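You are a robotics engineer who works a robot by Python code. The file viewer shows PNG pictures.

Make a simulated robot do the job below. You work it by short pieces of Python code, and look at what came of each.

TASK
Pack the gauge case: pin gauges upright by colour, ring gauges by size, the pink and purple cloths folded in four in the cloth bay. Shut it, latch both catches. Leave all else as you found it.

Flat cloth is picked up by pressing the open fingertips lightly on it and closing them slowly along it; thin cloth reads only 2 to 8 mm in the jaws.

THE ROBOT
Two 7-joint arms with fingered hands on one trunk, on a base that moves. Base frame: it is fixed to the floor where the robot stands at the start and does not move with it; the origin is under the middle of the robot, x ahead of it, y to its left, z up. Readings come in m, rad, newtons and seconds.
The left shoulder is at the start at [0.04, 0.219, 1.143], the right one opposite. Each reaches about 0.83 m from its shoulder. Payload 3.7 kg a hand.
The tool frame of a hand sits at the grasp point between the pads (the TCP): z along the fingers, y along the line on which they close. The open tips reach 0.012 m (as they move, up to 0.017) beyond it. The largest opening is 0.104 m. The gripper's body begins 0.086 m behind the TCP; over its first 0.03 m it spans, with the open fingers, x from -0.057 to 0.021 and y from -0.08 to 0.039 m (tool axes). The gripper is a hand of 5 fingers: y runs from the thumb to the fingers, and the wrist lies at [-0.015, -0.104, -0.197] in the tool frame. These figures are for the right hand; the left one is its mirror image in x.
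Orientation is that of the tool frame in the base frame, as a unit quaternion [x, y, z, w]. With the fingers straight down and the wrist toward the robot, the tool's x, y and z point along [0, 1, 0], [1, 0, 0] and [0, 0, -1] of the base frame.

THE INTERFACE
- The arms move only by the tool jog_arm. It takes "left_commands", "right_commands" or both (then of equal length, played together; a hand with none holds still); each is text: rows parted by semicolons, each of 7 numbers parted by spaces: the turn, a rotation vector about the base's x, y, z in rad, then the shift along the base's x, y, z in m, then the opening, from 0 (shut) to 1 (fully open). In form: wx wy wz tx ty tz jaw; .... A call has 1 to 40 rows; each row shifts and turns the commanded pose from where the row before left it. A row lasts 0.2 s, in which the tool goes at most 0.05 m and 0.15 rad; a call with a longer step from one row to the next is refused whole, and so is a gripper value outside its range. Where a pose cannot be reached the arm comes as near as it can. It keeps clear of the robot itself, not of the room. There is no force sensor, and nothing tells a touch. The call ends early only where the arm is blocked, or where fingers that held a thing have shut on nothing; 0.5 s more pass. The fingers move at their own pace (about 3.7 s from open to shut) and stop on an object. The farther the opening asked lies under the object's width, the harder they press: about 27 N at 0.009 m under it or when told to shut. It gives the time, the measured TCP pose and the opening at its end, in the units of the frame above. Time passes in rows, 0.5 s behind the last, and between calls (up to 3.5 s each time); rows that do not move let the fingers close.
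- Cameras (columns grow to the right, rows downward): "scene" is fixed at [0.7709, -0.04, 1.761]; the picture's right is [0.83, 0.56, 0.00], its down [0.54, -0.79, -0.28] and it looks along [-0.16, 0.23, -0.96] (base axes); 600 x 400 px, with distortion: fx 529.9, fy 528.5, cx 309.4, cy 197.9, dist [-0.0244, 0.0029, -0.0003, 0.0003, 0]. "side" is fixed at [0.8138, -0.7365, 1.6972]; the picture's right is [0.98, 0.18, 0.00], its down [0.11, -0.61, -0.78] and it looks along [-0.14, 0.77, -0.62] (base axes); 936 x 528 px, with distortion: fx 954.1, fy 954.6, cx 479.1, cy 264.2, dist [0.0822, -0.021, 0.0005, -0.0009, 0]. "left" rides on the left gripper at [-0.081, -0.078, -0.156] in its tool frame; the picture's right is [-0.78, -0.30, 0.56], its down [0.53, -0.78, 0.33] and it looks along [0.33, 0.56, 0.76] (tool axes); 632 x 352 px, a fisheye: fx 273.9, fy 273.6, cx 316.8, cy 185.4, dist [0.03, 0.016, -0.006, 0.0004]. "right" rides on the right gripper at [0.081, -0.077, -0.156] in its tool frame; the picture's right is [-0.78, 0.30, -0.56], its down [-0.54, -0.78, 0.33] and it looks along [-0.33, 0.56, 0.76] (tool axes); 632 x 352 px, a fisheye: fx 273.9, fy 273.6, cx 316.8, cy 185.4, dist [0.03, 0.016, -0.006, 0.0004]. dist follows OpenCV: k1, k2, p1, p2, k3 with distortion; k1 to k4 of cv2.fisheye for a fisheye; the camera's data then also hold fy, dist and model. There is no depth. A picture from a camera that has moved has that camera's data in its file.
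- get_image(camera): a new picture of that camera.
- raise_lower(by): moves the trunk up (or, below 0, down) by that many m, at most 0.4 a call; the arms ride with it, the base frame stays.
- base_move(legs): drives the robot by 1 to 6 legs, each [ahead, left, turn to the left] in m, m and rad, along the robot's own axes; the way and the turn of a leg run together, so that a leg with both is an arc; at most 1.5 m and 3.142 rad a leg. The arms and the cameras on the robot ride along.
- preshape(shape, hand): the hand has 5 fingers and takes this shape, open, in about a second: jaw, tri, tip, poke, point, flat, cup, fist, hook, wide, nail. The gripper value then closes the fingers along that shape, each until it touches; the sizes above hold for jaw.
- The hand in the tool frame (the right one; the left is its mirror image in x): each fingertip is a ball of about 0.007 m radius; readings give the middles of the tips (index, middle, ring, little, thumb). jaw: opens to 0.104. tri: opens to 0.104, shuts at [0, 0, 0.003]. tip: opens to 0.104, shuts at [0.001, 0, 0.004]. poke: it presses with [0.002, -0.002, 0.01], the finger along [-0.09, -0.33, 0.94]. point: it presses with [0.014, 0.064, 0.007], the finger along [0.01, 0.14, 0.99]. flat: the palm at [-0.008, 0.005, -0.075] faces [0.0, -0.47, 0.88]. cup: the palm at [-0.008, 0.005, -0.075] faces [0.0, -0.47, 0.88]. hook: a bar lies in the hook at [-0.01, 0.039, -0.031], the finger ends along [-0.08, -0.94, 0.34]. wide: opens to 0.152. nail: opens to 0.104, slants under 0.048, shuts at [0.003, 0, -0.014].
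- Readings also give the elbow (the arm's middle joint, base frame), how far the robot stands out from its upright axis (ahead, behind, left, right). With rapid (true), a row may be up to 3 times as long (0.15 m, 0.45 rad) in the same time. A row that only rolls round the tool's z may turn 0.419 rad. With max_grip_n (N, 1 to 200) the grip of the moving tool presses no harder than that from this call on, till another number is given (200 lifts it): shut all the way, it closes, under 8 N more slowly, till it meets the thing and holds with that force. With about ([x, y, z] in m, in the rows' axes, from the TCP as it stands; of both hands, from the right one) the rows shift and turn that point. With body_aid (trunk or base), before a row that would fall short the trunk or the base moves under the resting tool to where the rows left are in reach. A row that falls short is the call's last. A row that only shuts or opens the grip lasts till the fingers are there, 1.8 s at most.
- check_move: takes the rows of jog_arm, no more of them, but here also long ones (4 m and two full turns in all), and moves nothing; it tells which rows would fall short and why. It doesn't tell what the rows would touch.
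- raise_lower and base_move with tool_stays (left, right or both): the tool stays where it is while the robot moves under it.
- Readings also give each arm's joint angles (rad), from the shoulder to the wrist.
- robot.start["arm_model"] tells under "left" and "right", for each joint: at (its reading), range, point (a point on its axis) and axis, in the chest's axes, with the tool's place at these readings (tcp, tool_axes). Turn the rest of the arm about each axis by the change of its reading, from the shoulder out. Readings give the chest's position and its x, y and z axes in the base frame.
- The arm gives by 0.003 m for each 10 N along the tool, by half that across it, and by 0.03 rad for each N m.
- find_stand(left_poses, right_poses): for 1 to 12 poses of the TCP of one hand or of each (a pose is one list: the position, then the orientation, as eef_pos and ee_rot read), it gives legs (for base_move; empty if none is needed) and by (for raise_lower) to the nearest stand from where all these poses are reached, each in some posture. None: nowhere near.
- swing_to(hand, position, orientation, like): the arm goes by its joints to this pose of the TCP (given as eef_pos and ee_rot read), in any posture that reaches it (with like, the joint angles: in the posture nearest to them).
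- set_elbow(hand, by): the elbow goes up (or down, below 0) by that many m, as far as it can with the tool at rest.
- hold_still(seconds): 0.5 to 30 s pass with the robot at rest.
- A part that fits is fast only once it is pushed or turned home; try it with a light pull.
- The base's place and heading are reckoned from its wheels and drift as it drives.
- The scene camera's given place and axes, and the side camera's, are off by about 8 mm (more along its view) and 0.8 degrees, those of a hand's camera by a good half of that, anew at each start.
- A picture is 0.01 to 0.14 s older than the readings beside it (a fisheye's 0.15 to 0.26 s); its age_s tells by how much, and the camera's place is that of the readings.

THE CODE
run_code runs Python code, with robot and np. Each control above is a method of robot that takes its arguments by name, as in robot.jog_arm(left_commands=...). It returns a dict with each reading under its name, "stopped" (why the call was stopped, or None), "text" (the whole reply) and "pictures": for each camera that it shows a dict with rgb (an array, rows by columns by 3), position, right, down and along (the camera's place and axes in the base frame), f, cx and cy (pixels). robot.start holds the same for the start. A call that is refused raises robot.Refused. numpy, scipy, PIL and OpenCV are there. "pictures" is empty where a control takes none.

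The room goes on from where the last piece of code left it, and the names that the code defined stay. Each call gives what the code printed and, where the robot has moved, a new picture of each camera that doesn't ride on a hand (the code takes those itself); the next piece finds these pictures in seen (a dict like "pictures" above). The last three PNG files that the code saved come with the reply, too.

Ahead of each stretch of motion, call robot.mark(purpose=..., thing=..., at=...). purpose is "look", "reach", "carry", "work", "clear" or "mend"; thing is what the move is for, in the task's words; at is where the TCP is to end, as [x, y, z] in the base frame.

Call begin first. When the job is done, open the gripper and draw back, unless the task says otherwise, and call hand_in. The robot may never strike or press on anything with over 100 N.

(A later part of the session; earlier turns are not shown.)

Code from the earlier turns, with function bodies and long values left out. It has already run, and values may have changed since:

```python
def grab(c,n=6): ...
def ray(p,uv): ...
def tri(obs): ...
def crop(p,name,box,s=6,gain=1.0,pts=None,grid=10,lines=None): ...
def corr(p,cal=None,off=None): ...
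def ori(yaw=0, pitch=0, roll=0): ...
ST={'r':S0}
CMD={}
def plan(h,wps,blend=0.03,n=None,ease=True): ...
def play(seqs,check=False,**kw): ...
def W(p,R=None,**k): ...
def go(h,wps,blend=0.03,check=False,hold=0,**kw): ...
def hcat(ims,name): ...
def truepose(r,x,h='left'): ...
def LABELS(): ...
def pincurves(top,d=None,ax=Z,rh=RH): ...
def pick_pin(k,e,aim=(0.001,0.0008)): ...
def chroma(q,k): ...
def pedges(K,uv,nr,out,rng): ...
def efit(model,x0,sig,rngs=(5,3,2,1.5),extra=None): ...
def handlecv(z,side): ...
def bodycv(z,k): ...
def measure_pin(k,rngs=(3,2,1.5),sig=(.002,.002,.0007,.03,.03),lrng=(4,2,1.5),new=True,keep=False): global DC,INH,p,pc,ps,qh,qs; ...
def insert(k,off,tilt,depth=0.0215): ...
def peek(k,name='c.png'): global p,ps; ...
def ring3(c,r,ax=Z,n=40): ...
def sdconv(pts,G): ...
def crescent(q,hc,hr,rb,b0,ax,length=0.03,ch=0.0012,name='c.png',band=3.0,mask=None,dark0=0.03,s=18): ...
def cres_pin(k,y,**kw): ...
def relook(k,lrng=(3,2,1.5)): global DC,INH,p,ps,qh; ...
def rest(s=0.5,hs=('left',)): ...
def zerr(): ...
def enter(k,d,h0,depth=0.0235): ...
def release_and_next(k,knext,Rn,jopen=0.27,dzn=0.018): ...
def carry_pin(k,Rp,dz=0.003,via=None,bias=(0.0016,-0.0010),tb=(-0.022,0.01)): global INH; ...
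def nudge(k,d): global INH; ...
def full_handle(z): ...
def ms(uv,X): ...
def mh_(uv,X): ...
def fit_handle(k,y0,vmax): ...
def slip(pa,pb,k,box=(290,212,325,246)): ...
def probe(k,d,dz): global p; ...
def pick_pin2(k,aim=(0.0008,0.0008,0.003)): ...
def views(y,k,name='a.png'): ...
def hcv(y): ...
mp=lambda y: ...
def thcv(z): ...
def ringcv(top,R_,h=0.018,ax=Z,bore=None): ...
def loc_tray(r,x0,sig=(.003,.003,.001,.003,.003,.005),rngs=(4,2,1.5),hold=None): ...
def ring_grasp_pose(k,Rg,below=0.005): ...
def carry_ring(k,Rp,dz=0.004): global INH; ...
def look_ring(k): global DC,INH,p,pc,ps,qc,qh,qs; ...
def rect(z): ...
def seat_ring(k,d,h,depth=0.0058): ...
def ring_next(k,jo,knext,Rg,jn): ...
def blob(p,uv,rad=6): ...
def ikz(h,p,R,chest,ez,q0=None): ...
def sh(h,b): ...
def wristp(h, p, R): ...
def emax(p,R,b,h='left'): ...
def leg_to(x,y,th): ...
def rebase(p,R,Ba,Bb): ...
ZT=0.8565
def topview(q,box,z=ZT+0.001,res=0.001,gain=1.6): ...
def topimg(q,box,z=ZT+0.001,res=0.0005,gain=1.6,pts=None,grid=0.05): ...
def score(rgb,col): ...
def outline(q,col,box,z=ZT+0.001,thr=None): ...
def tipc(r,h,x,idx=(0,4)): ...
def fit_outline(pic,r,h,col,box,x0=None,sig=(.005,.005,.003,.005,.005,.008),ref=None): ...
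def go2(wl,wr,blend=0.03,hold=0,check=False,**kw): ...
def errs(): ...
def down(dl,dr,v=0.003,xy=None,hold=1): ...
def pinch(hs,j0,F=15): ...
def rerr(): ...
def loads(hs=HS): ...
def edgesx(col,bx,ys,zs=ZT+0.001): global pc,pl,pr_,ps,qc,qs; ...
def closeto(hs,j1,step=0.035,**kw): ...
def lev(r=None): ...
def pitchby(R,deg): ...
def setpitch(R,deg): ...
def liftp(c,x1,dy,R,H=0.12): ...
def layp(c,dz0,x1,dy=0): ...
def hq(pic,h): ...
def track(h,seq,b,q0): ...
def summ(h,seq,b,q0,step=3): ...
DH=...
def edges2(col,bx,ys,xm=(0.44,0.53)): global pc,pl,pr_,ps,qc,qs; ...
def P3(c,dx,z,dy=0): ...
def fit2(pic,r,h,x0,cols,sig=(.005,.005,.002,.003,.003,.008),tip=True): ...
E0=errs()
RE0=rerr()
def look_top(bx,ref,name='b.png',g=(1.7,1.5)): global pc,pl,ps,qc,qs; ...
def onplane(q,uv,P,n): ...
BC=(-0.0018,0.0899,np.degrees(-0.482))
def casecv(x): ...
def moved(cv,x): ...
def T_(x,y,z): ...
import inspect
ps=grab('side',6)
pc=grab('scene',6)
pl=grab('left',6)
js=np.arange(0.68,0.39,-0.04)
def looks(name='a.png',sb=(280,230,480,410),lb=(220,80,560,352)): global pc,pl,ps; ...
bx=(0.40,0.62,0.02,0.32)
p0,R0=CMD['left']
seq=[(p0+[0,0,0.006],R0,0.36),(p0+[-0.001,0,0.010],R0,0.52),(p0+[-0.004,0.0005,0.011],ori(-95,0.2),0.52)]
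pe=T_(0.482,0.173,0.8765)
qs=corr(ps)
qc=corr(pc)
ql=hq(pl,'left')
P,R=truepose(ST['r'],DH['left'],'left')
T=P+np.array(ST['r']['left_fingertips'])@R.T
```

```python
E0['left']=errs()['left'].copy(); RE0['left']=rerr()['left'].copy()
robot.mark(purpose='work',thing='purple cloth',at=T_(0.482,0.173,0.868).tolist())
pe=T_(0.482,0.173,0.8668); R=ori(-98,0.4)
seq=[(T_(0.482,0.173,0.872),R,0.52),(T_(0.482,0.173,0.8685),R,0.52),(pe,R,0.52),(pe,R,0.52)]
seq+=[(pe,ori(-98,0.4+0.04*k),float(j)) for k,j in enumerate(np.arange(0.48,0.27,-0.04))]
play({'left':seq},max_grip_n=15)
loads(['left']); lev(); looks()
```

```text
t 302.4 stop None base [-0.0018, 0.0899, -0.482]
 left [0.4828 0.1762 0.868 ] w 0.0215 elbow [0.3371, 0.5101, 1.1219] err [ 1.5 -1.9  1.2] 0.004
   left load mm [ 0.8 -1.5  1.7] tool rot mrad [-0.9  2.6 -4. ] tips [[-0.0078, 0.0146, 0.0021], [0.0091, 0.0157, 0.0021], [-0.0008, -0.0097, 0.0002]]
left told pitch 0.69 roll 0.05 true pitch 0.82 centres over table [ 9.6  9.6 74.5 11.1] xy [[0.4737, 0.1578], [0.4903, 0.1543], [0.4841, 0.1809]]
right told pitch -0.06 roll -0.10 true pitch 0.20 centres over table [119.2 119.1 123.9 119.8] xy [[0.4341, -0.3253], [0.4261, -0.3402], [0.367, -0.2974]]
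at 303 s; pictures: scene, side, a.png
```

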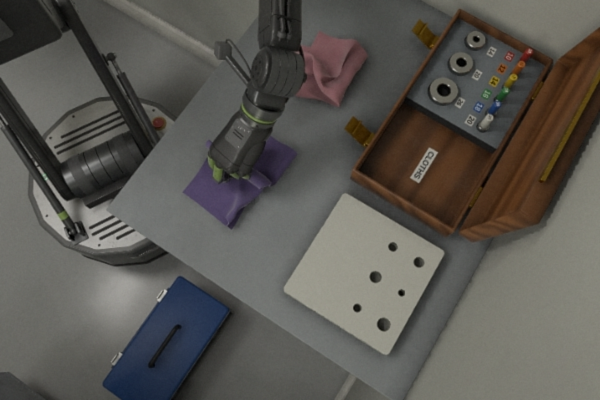

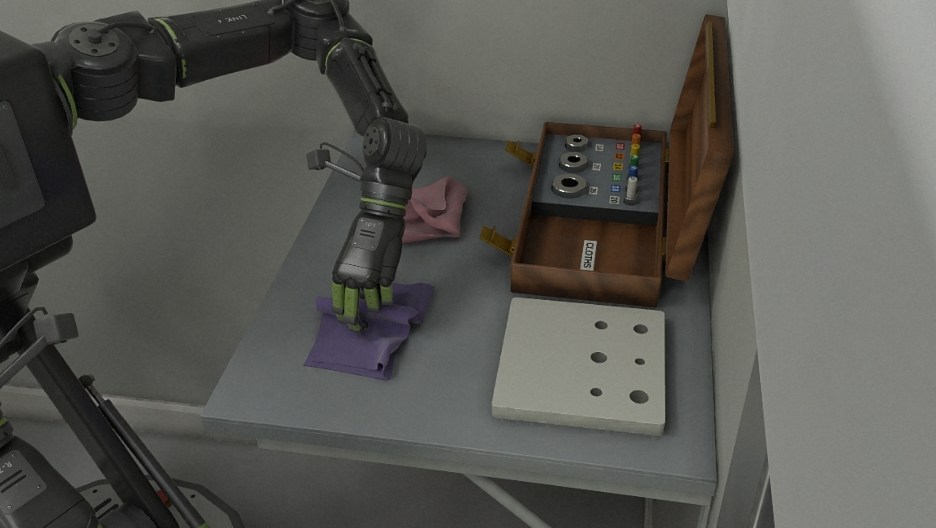

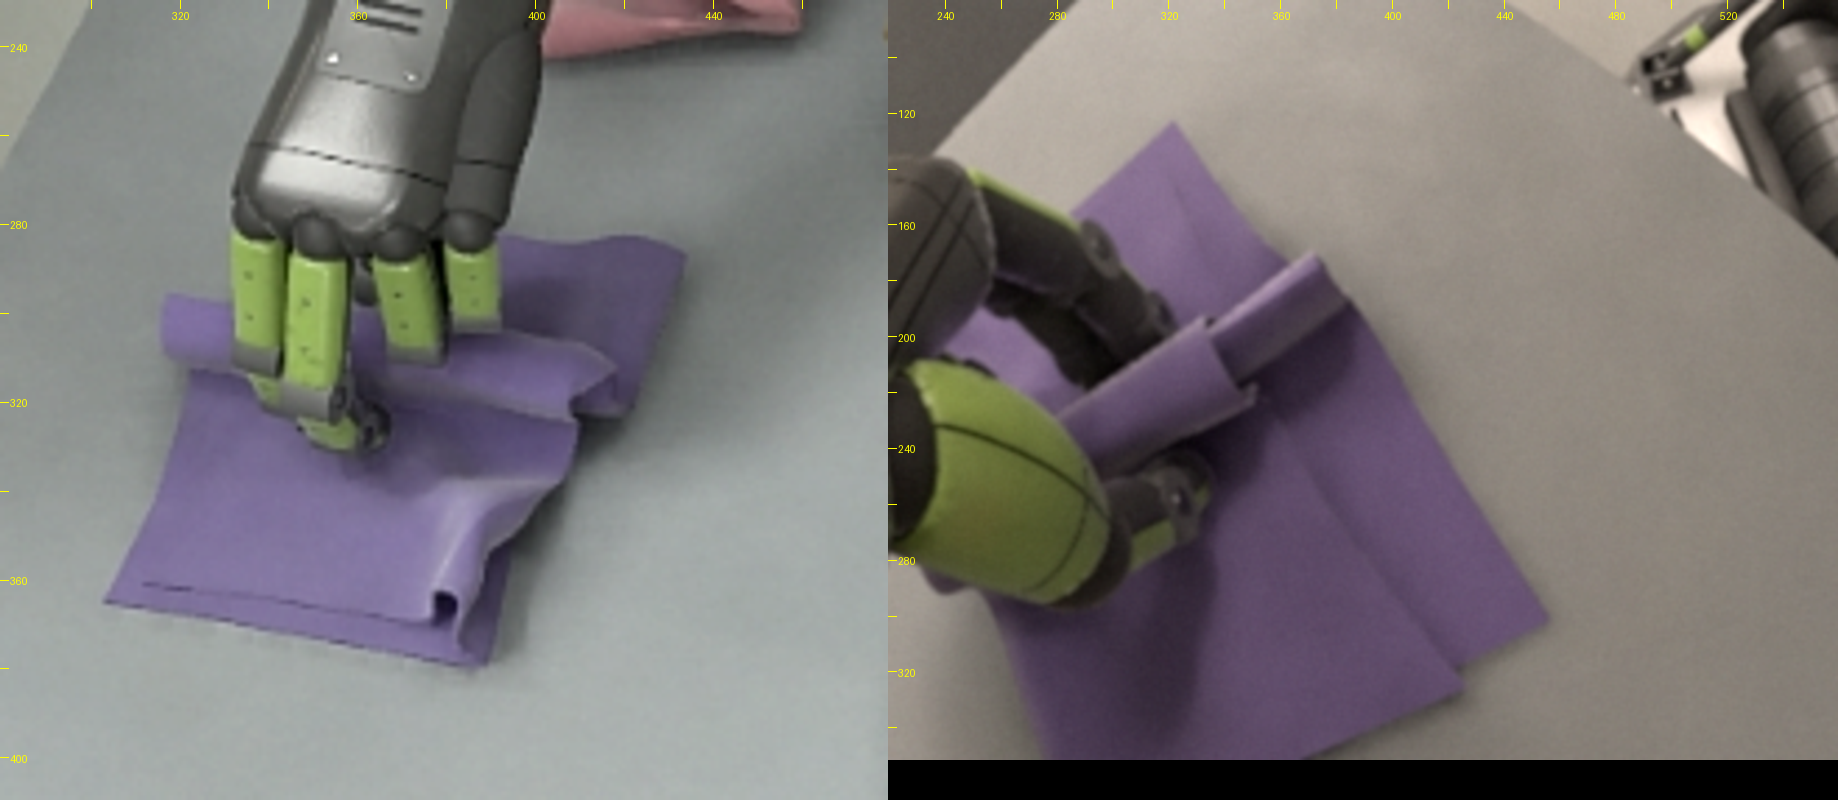

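```python
p0,R0=CMD['left']
play({'left':[(p0+[0,0,0.001],R0,0.0)]*3},max_grip_n=15)
print(ST['r']['left_fingertips'])
robot.mark(purpose='carry',thing='purple cloth',at=[0.485,0.19,0.975])
go('left',[W(p0+[0,0.003,0.03],ori(-98,0),v=0.012),W(p0+[0.002,0.008,0.108],ori(-96,0),v=0.018)],blend=0.01)
looks(sb=(270,170,470,390),lb=(200,100,500,352))
```

```text
t 303.7 stop None base [-0.0018, 0.0899, -0.482]
 left [0.4826 0.1765 0.8681] w 0.0128 elbow [0.3371, 0.5101, 1.1219] err [ 1.3 -1.6  0.3] 0.002
[[-0.0071, 0.0118, 0.0034], [0.0097, 0.0102, 0.0017], [0.0253, -0.0037, -0.0646], [0.0367, -0.0051, -0.0693], [-0.0025, -0.0046, 0.0001]]
t 306.3 stop None base [-0.0018, 0.0899, -0.482]
 left [0.4837 0.1852 0.9741] w 0.0096 elbow [0.329, 0.517, 1.139] err [ 0.4 -0.9 -0.7] 0.008
at 307 s; pictures: scene, side, a.png
```

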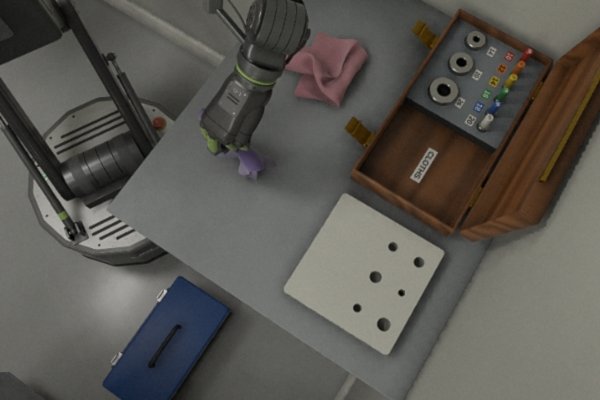

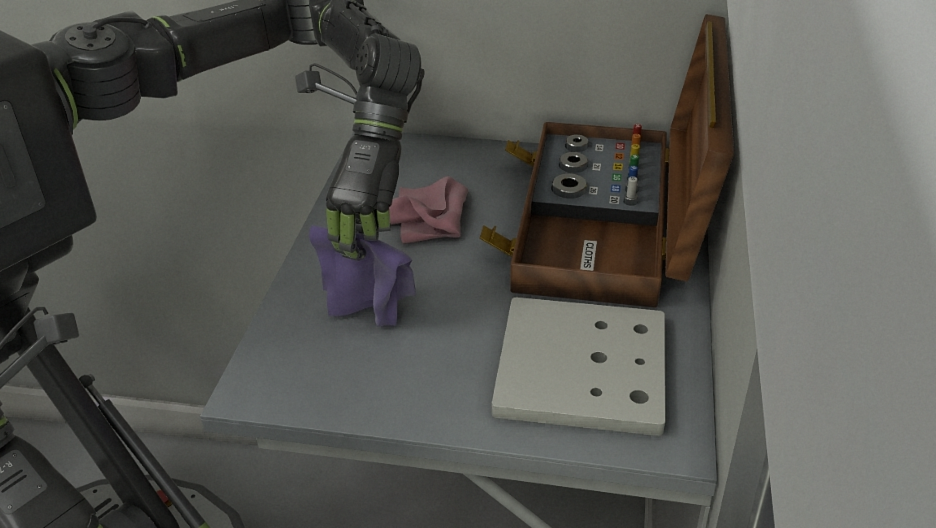

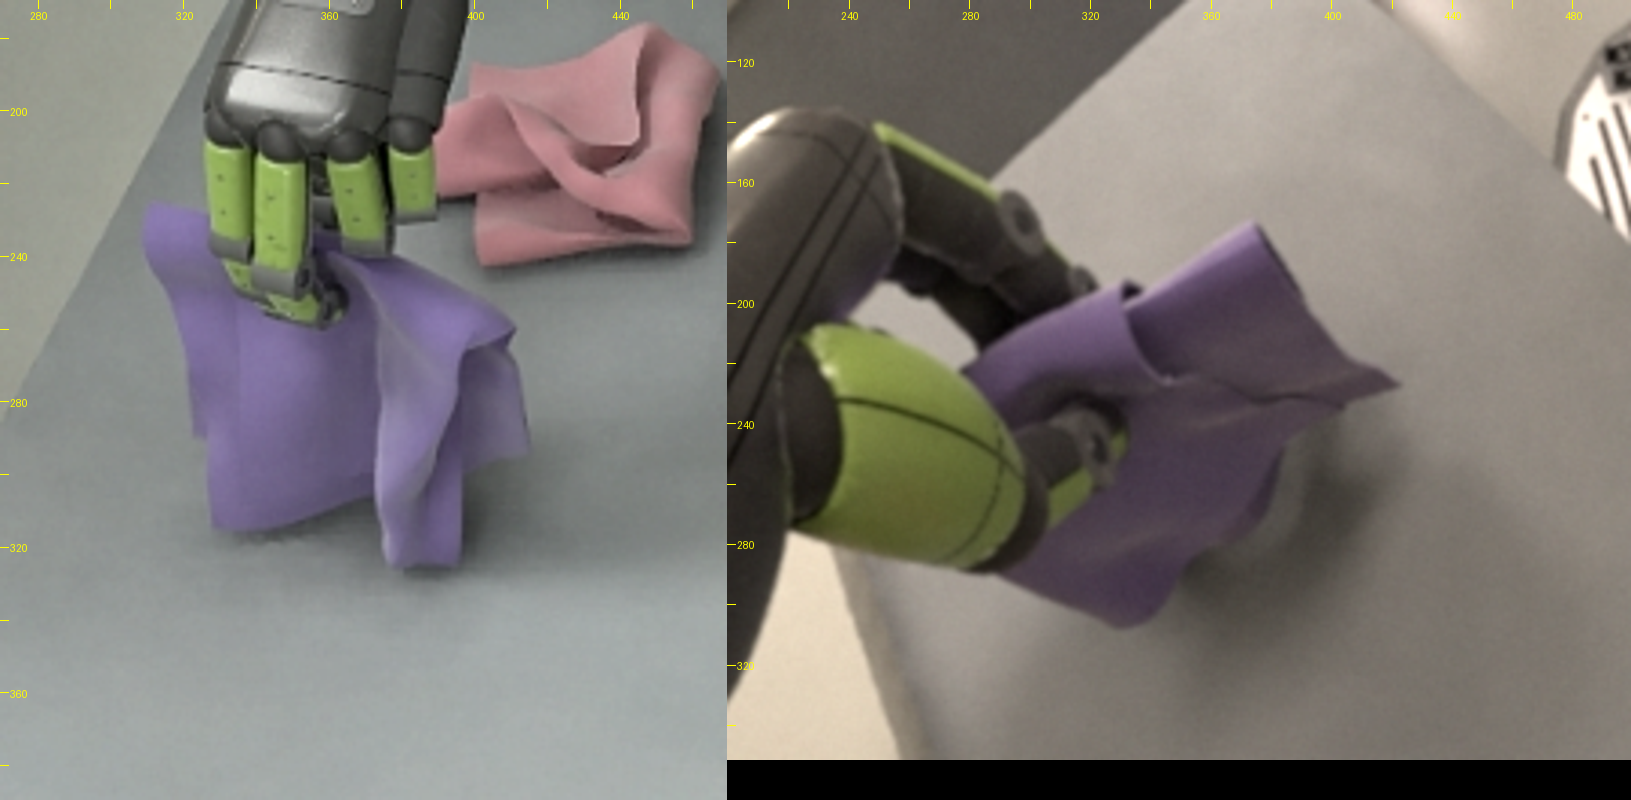

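```python
qs=corr(ps); qc=corr(pc); ql=hq(pl,'left')
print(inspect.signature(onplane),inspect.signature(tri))
print(ST['r']['left_fingertips'])
for uv in [(328,314),(396,325),(377,325),(415,294),(311,226),(410,260),(323,289),(372,306)]:
    o=[]
    for y in (0.155,0.18,0.2):
        c,d=qs['position'],ray(qs,np.array([uv],float))
        d=np.array(d).reshape(-1,3)[-1]; c=np.array(c); o.append((c+d*(y-c[1])/d[1]).round(3).tolist())
    print(uv,o)
crop(pc,'b.png',(180,80,300,200),s=7,gain=1.5,grid=10)
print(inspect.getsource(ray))
```

```text
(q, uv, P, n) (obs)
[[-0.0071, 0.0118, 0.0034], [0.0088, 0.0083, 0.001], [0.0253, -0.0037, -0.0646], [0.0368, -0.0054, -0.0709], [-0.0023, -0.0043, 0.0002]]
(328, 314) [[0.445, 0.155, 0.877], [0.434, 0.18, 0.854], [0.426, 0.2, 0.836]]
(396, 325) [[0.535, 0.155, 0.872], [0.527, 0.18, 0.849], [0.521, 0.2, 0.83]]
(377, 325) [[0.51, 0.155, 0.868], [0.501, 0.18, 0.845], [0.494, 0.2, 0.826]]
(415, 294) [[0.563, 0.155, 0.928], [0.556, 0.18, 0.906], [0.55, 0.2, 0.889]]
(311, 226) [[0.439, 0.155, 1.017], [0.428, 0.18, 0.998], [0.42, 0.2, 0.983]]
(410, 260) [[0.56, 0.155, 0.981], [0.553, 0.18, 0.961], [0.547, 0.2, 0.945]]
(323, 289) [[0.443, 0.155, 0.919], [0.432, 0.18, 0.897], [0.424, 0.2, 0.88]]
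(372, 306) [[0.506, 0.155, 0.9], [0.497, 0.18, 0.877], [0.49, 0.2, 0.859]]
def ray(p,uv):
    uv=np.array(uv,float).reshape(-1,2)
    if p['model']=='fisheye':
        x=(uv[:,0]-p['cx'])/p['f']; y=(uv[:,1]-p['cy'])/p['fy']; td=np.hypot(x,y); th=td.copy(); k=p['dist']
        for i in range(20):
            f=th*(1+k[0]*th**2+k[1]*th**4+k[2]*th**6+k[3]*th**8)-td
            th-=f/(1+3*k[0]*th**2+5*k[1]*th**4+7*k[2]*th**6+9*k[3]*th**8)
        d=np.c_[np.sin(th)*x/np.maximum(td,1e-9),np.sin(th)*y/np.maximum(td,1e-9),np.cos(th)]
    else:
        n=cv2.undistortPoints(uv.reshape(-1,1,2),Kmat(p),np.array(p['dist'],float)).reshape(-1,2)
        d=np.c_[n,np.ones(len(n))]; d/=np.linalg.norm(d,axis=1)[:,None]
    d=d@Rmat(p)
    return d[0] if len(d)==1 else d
at 307 s; pictures: b.png
```

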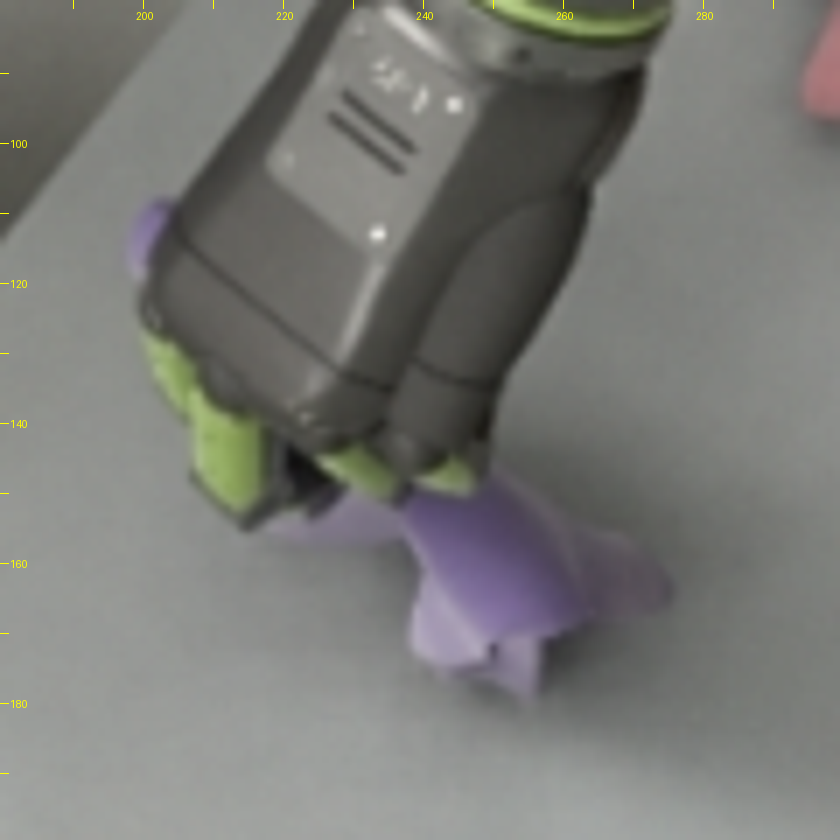

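```python
robot.mark(purpose='carry',thing='purple cloth',at=T_(0.785,0.358,0.886).tolist())
wp=[W(T_(0.53,0.225,1.02),ori(-75,0),v=0.03,w=0.11),W(T_(0.62,0.31,1.028),ori(-35,2),v=0.03,w=0.11),W(T_(0.695,0.357,1.022),ori(-8,3),v=0.025,w=0.11),W(T_(0.708,0.360,0.985),ori(-4,3),v=0.015)]
s=plan('left',wp); print(len(s)); summ('left',s,BC,np.array(ST['r']['left_joint angles']))
print(emax(T_(0.80,0.358,0.89),ori(-4,14),BC))
play({'left':s})
looks(sb=(480,90,720,310),lb=(200,100,500,352))
crop(pc,'b.png',(330,60,510,240),s=5,gain=1.6,grid=10)
```

```text
18
   left [0.49  0.193 0.982] [ 1.37  1.47 -1.23  1.93  2.01 -1.2  -0.73] e 0.0000 elb [0.324 0.52  1.139] 0.381 0.521
   left [0.531 0.232 1.017] [ 1.42  1.53 -1.19  1.86  1.93 -1.23 -0.5 ] e 0.0000 elb [0.309 0.531 1.146] 0.398 0.533
   left [0.572 0.27  1.024] [ 1.43  1.57 -1.19  1.8   1.8  -1.17 -0.28] e 0.0000 elb [0.296 0.539 1.148] 0.411 0.541
   left [0.613 0.308 1.027] [ 1.43  1.58 -1.18  1.73  1.63 -1.14 -0.03] e 0.0000 elb [0.294 0.54  1.149] 0.427 0.542
   left [0.662 0.342 1.025] [ 1.43  1.52 -1.19  1.61  1.42 -1.14  0.24] e 0.0000 elb [0.31  0.53  1.146] 0.452 0.532
   left [0.7   0.363 1.005] [ 1.41  1.45 -1.22  1.49  1.25 -1.13  0.45] e 0.0000 elb [0.329 0.516 1.141] 0.475 0.519
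   left [0.707 0.365 0.985] [ 1.37  1.44 -1.24  1.48  1.21 -1.08  0.51] e 0.0000 elb [0.332 0.514 1.138] 0.478 0.516
(np.float64(0.54), np.float64(0.471))
t 311.8 stop None base [-0.0018, 0.0899, -0.482]
 left [0.7076 0.3647 0.9834] w 0.0095 elbow [0.331, 0.515, 1.14] err [ 0.3 -0.4 -1.6] 0.003
at 313 s; pictures: scene, side, a.png, b.png
```

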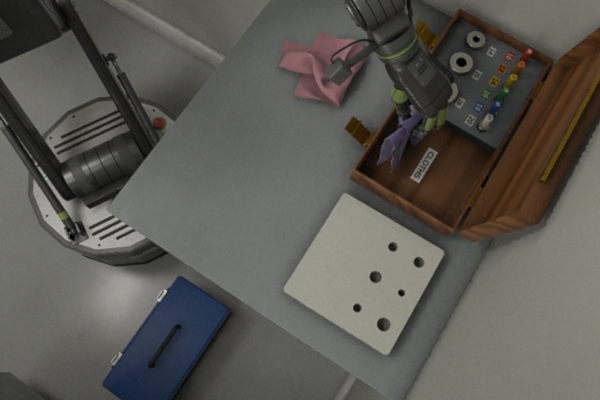

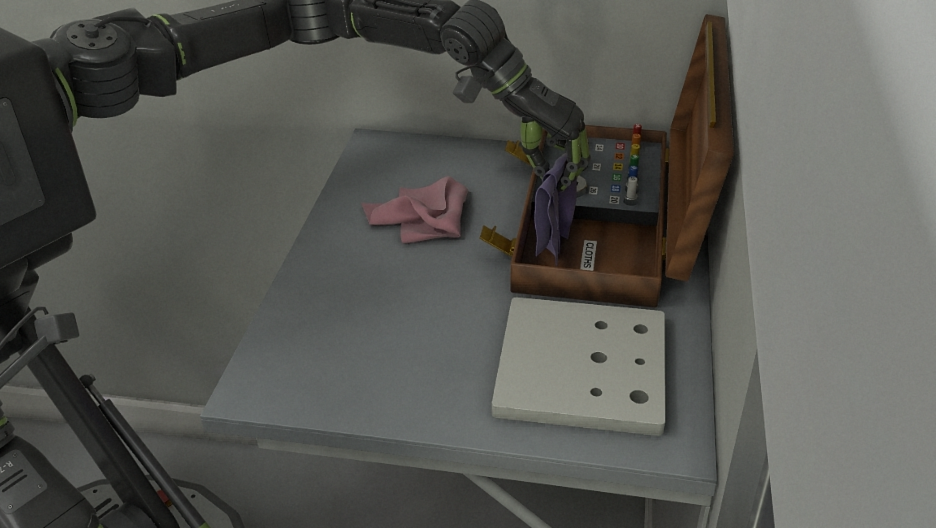

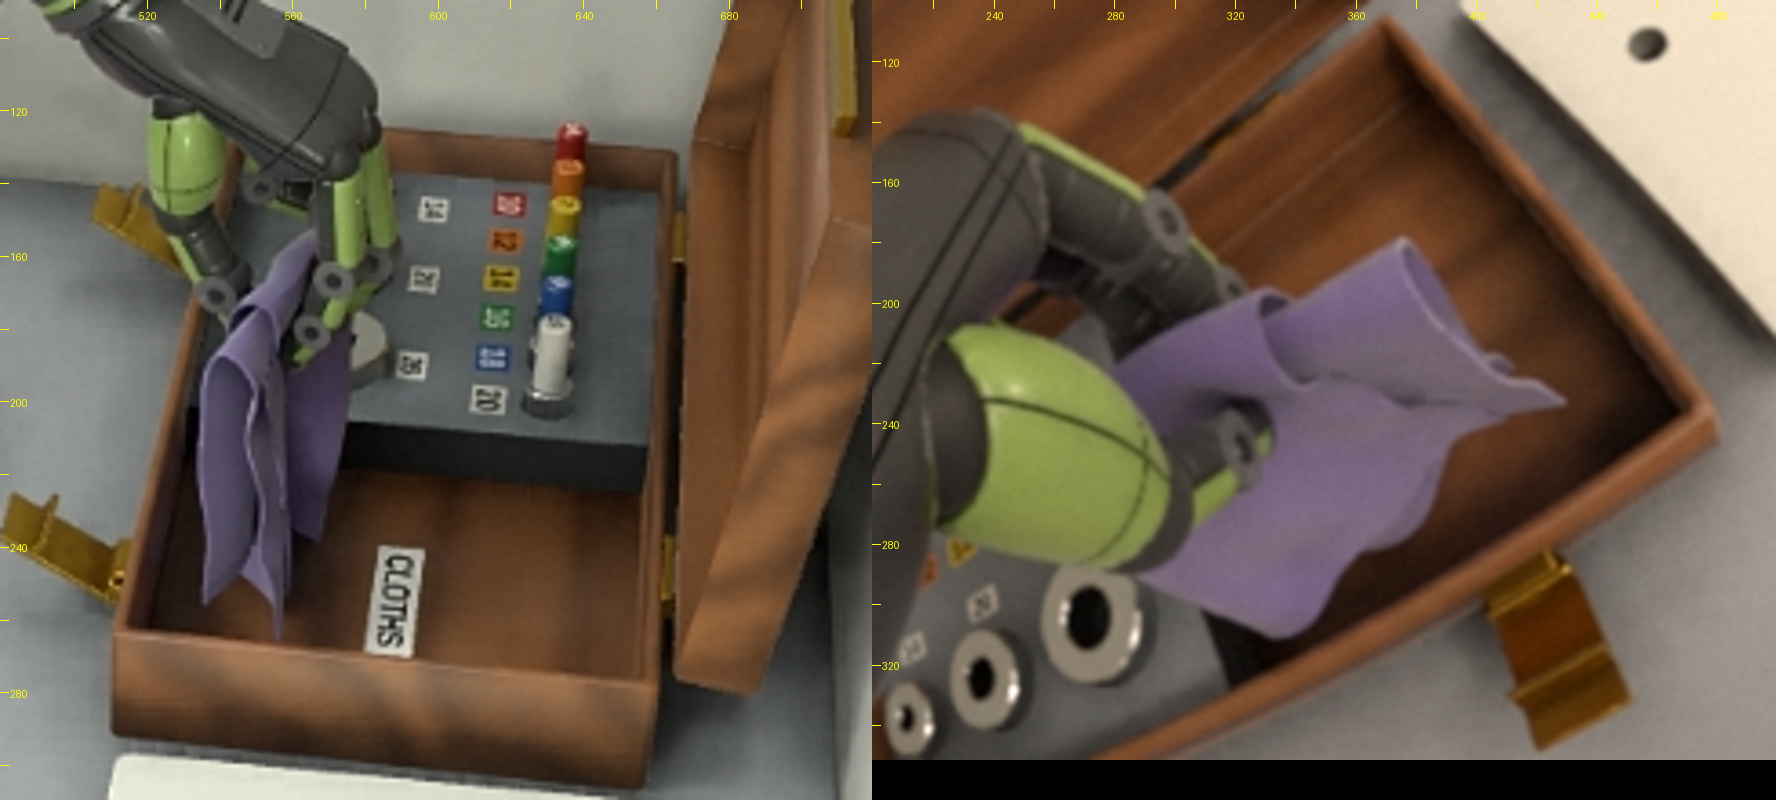

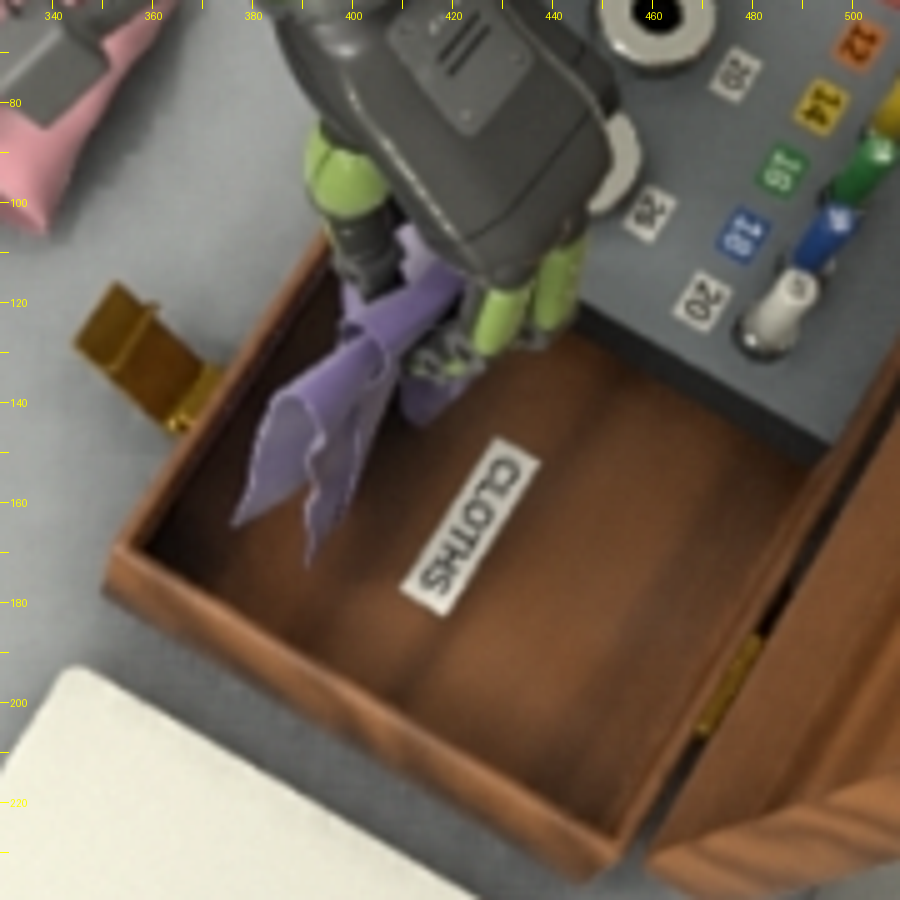

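```python
qs=corr(ps); qc=corr(pc)
for a,b in [((535.5,255),(376.3,164.3)),((556,264.5),(391.5,173)),((565,238),(413,144))]:
    print(tri([(qs,a),(qc,b)]))
wp=[W(T_(0.712,0.360,0.957),ori(-3,4),v=0.014),W(T_(0.735,0.360,0.930),ori(-2,7),v=0.014),W(T_(0.768,0.360,0.903),ori(-2,11),v=0.014),W(T_(0.788,0.360,0.887),ori(-2,15),v=0.012)]
go('left',wp,blend=0.015)
looks(sb=(480,90,720,310),lb=(200,100,500,352))
crop(pc,'b.png',(330,60,510,240),s=5,gain=1.6,grid=10)
```

```text
(array([0.6962, 0.2983, 0.8981]), [array([-0., -0.]), array([0., 0.])])
(array([0.7247, 0.3068, 0.8788]), [array([0.5, 0. ]), array([-0.3, -0.2])])
(array([0.7286, 0.3781, 0.8729]), [array([-0., -0.]), array([0., 0.])])
t 315.3 stop None base [-0.0018, 0.0899, -0.482]
 left [0.787  0.3645 0.8861] w 0.0095 elbow [0.3619, 0.4839, 1.1031] err [-0.3 -0.6 -0.9] 0.004
at 315 s; pictures: scene, side, a.png, b.png
```

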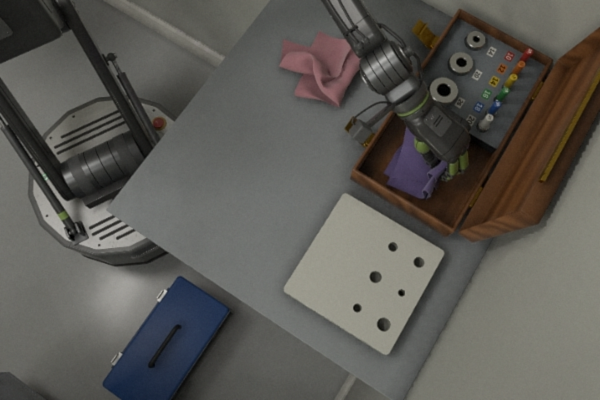

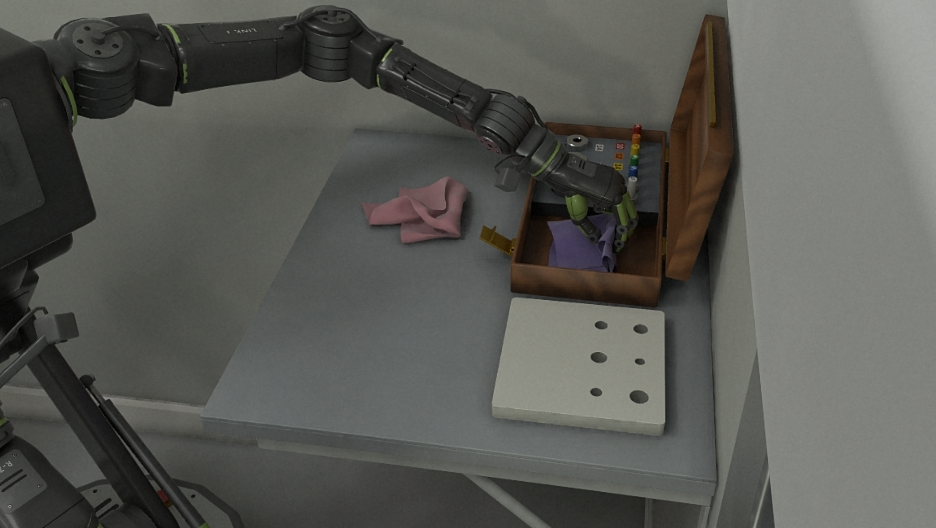

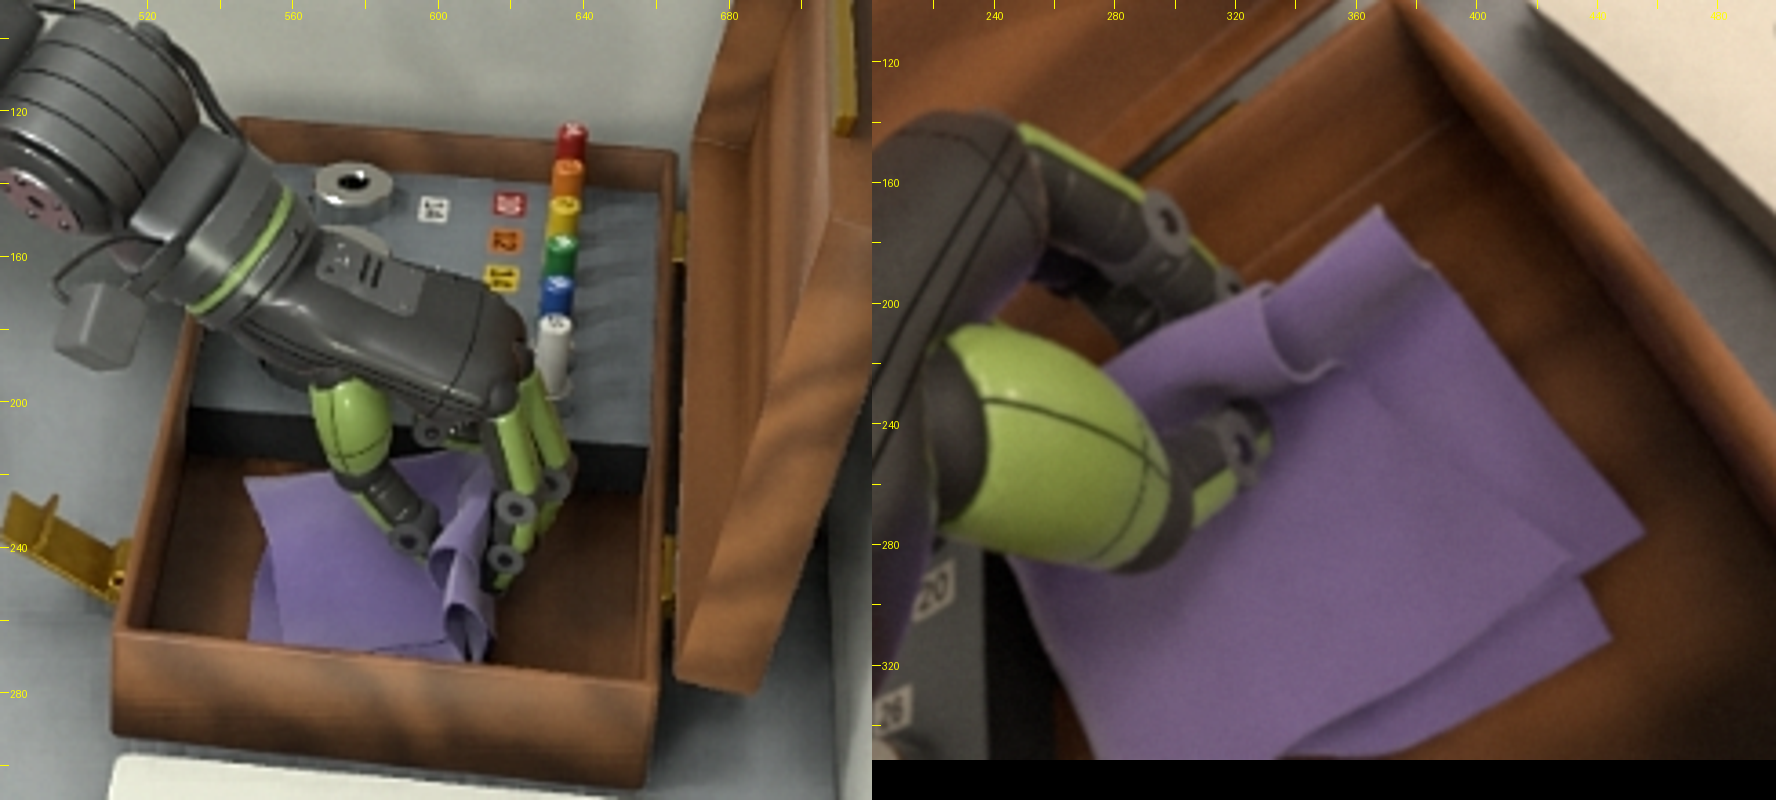

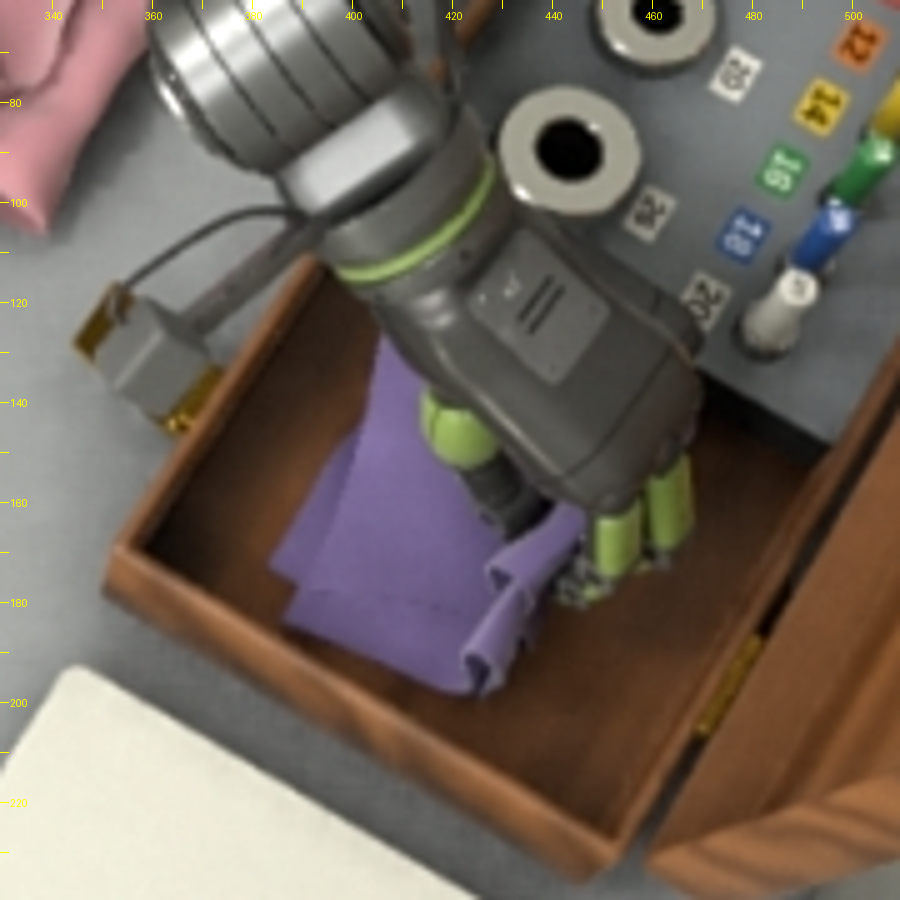

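```python
robot.mark(purpose='clear',thing='purple cloth',at=T_(0.795,0.36,0.93).tolist())
p0,R0=CMD['left']
seq=[(p0+k/6*np.array([0.010,0,0.008]),ori(-2,15+5*k/6),0.5) for k in range(1,7)]
seq+=[seq[-1]]*2
play({'left':seq})
looks(sb=(480,90,720,310),lb=(200,100,500,352))
crop(pc,'b.png',(330,60,510,240),s=5,gain=1.6,grid=10)
```

```text
t 317.1 stop None base [-0.0018, 0.0899, -0.482]
 left [0.7979 0.364  0.8941] w 0.0515 elbow [0.36, 0.4849, 1.0999] err [ 0.6 -1.1 -0.9] 0.005
at 317 s; pictures: scene, side, a.png, b.png
```

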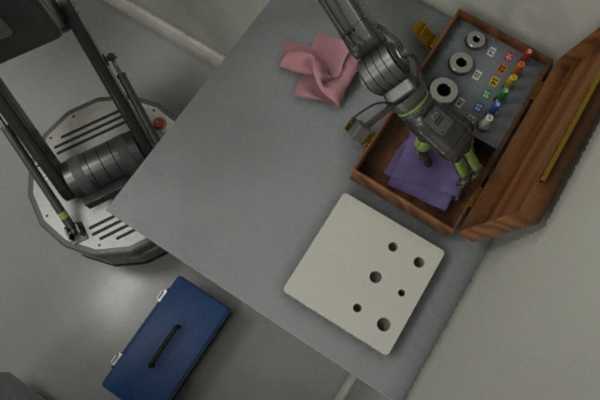

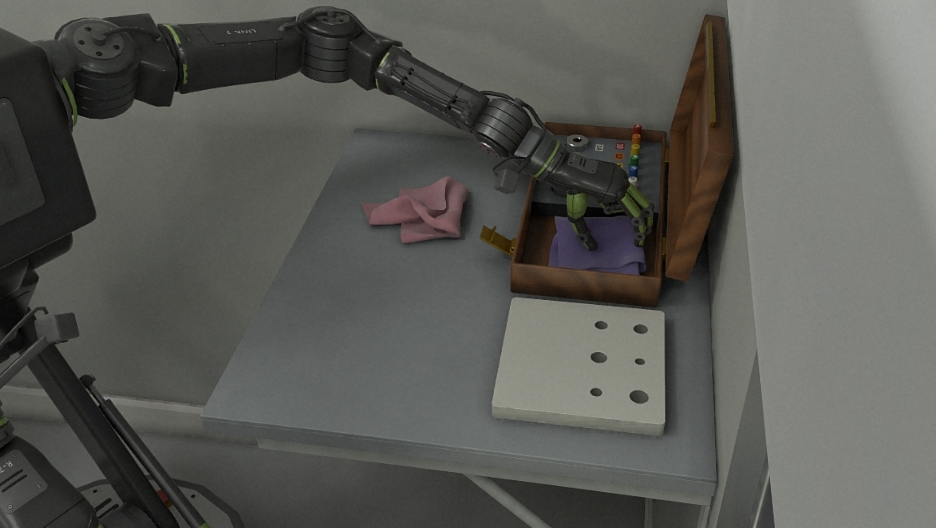

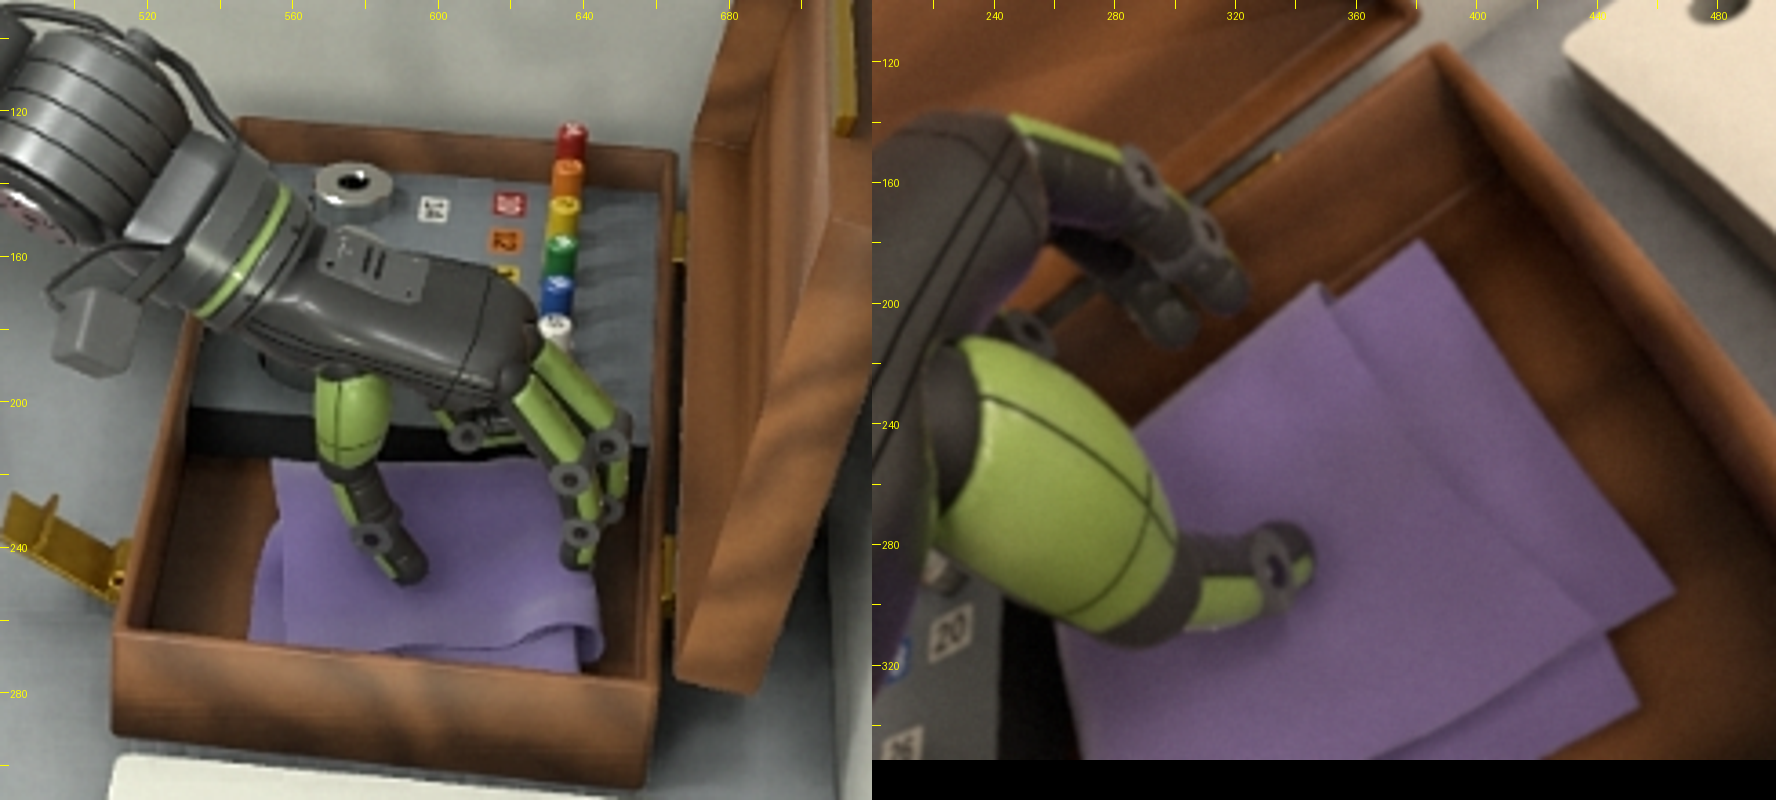

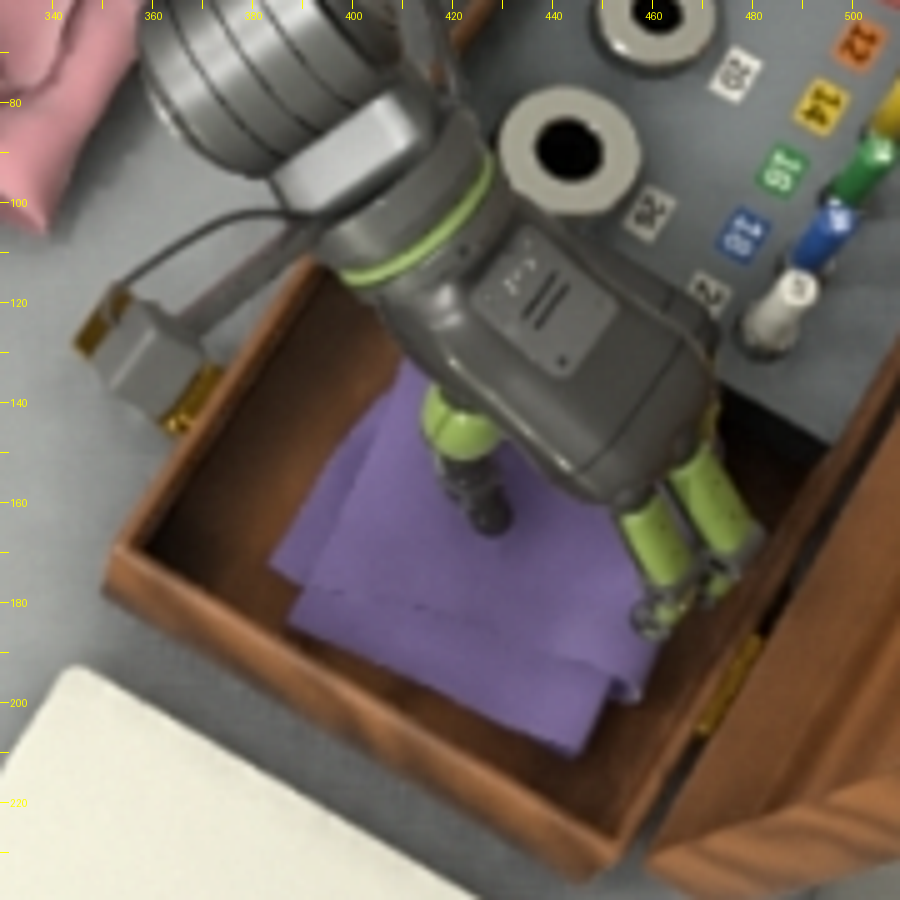

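```python
ps=grab('side',16); pc=grab('scene',16); qs=corr(ps); qc=corr(pc)
def enh(p,box,s,lo=20,hi=150,gam=1.0):
    q=dict(p); q['rgb']=np.clip(((p['rgb'].astype(float)-lo)/(hi-lo)).clip(0,1)**gam*255,0,255).astype(np.uint8); return crop(q,None,box,s=s,grid=10)
enh(ps,(350,165,480,255),11,40,135).save('a.png')
enh(pc,(270,22,372,114),10,60,170).save('b.png')
bx=(0.39,0.60,0.33,0.53)
hcat([topimg(q,bx,z=ZT+0.003,res=0.00025,gain=g) for q,g in((qs,1.7),(qc,1.5))],'c.png')
```

```text
at 317 s; pictures: a.png, b.png, c.png
```

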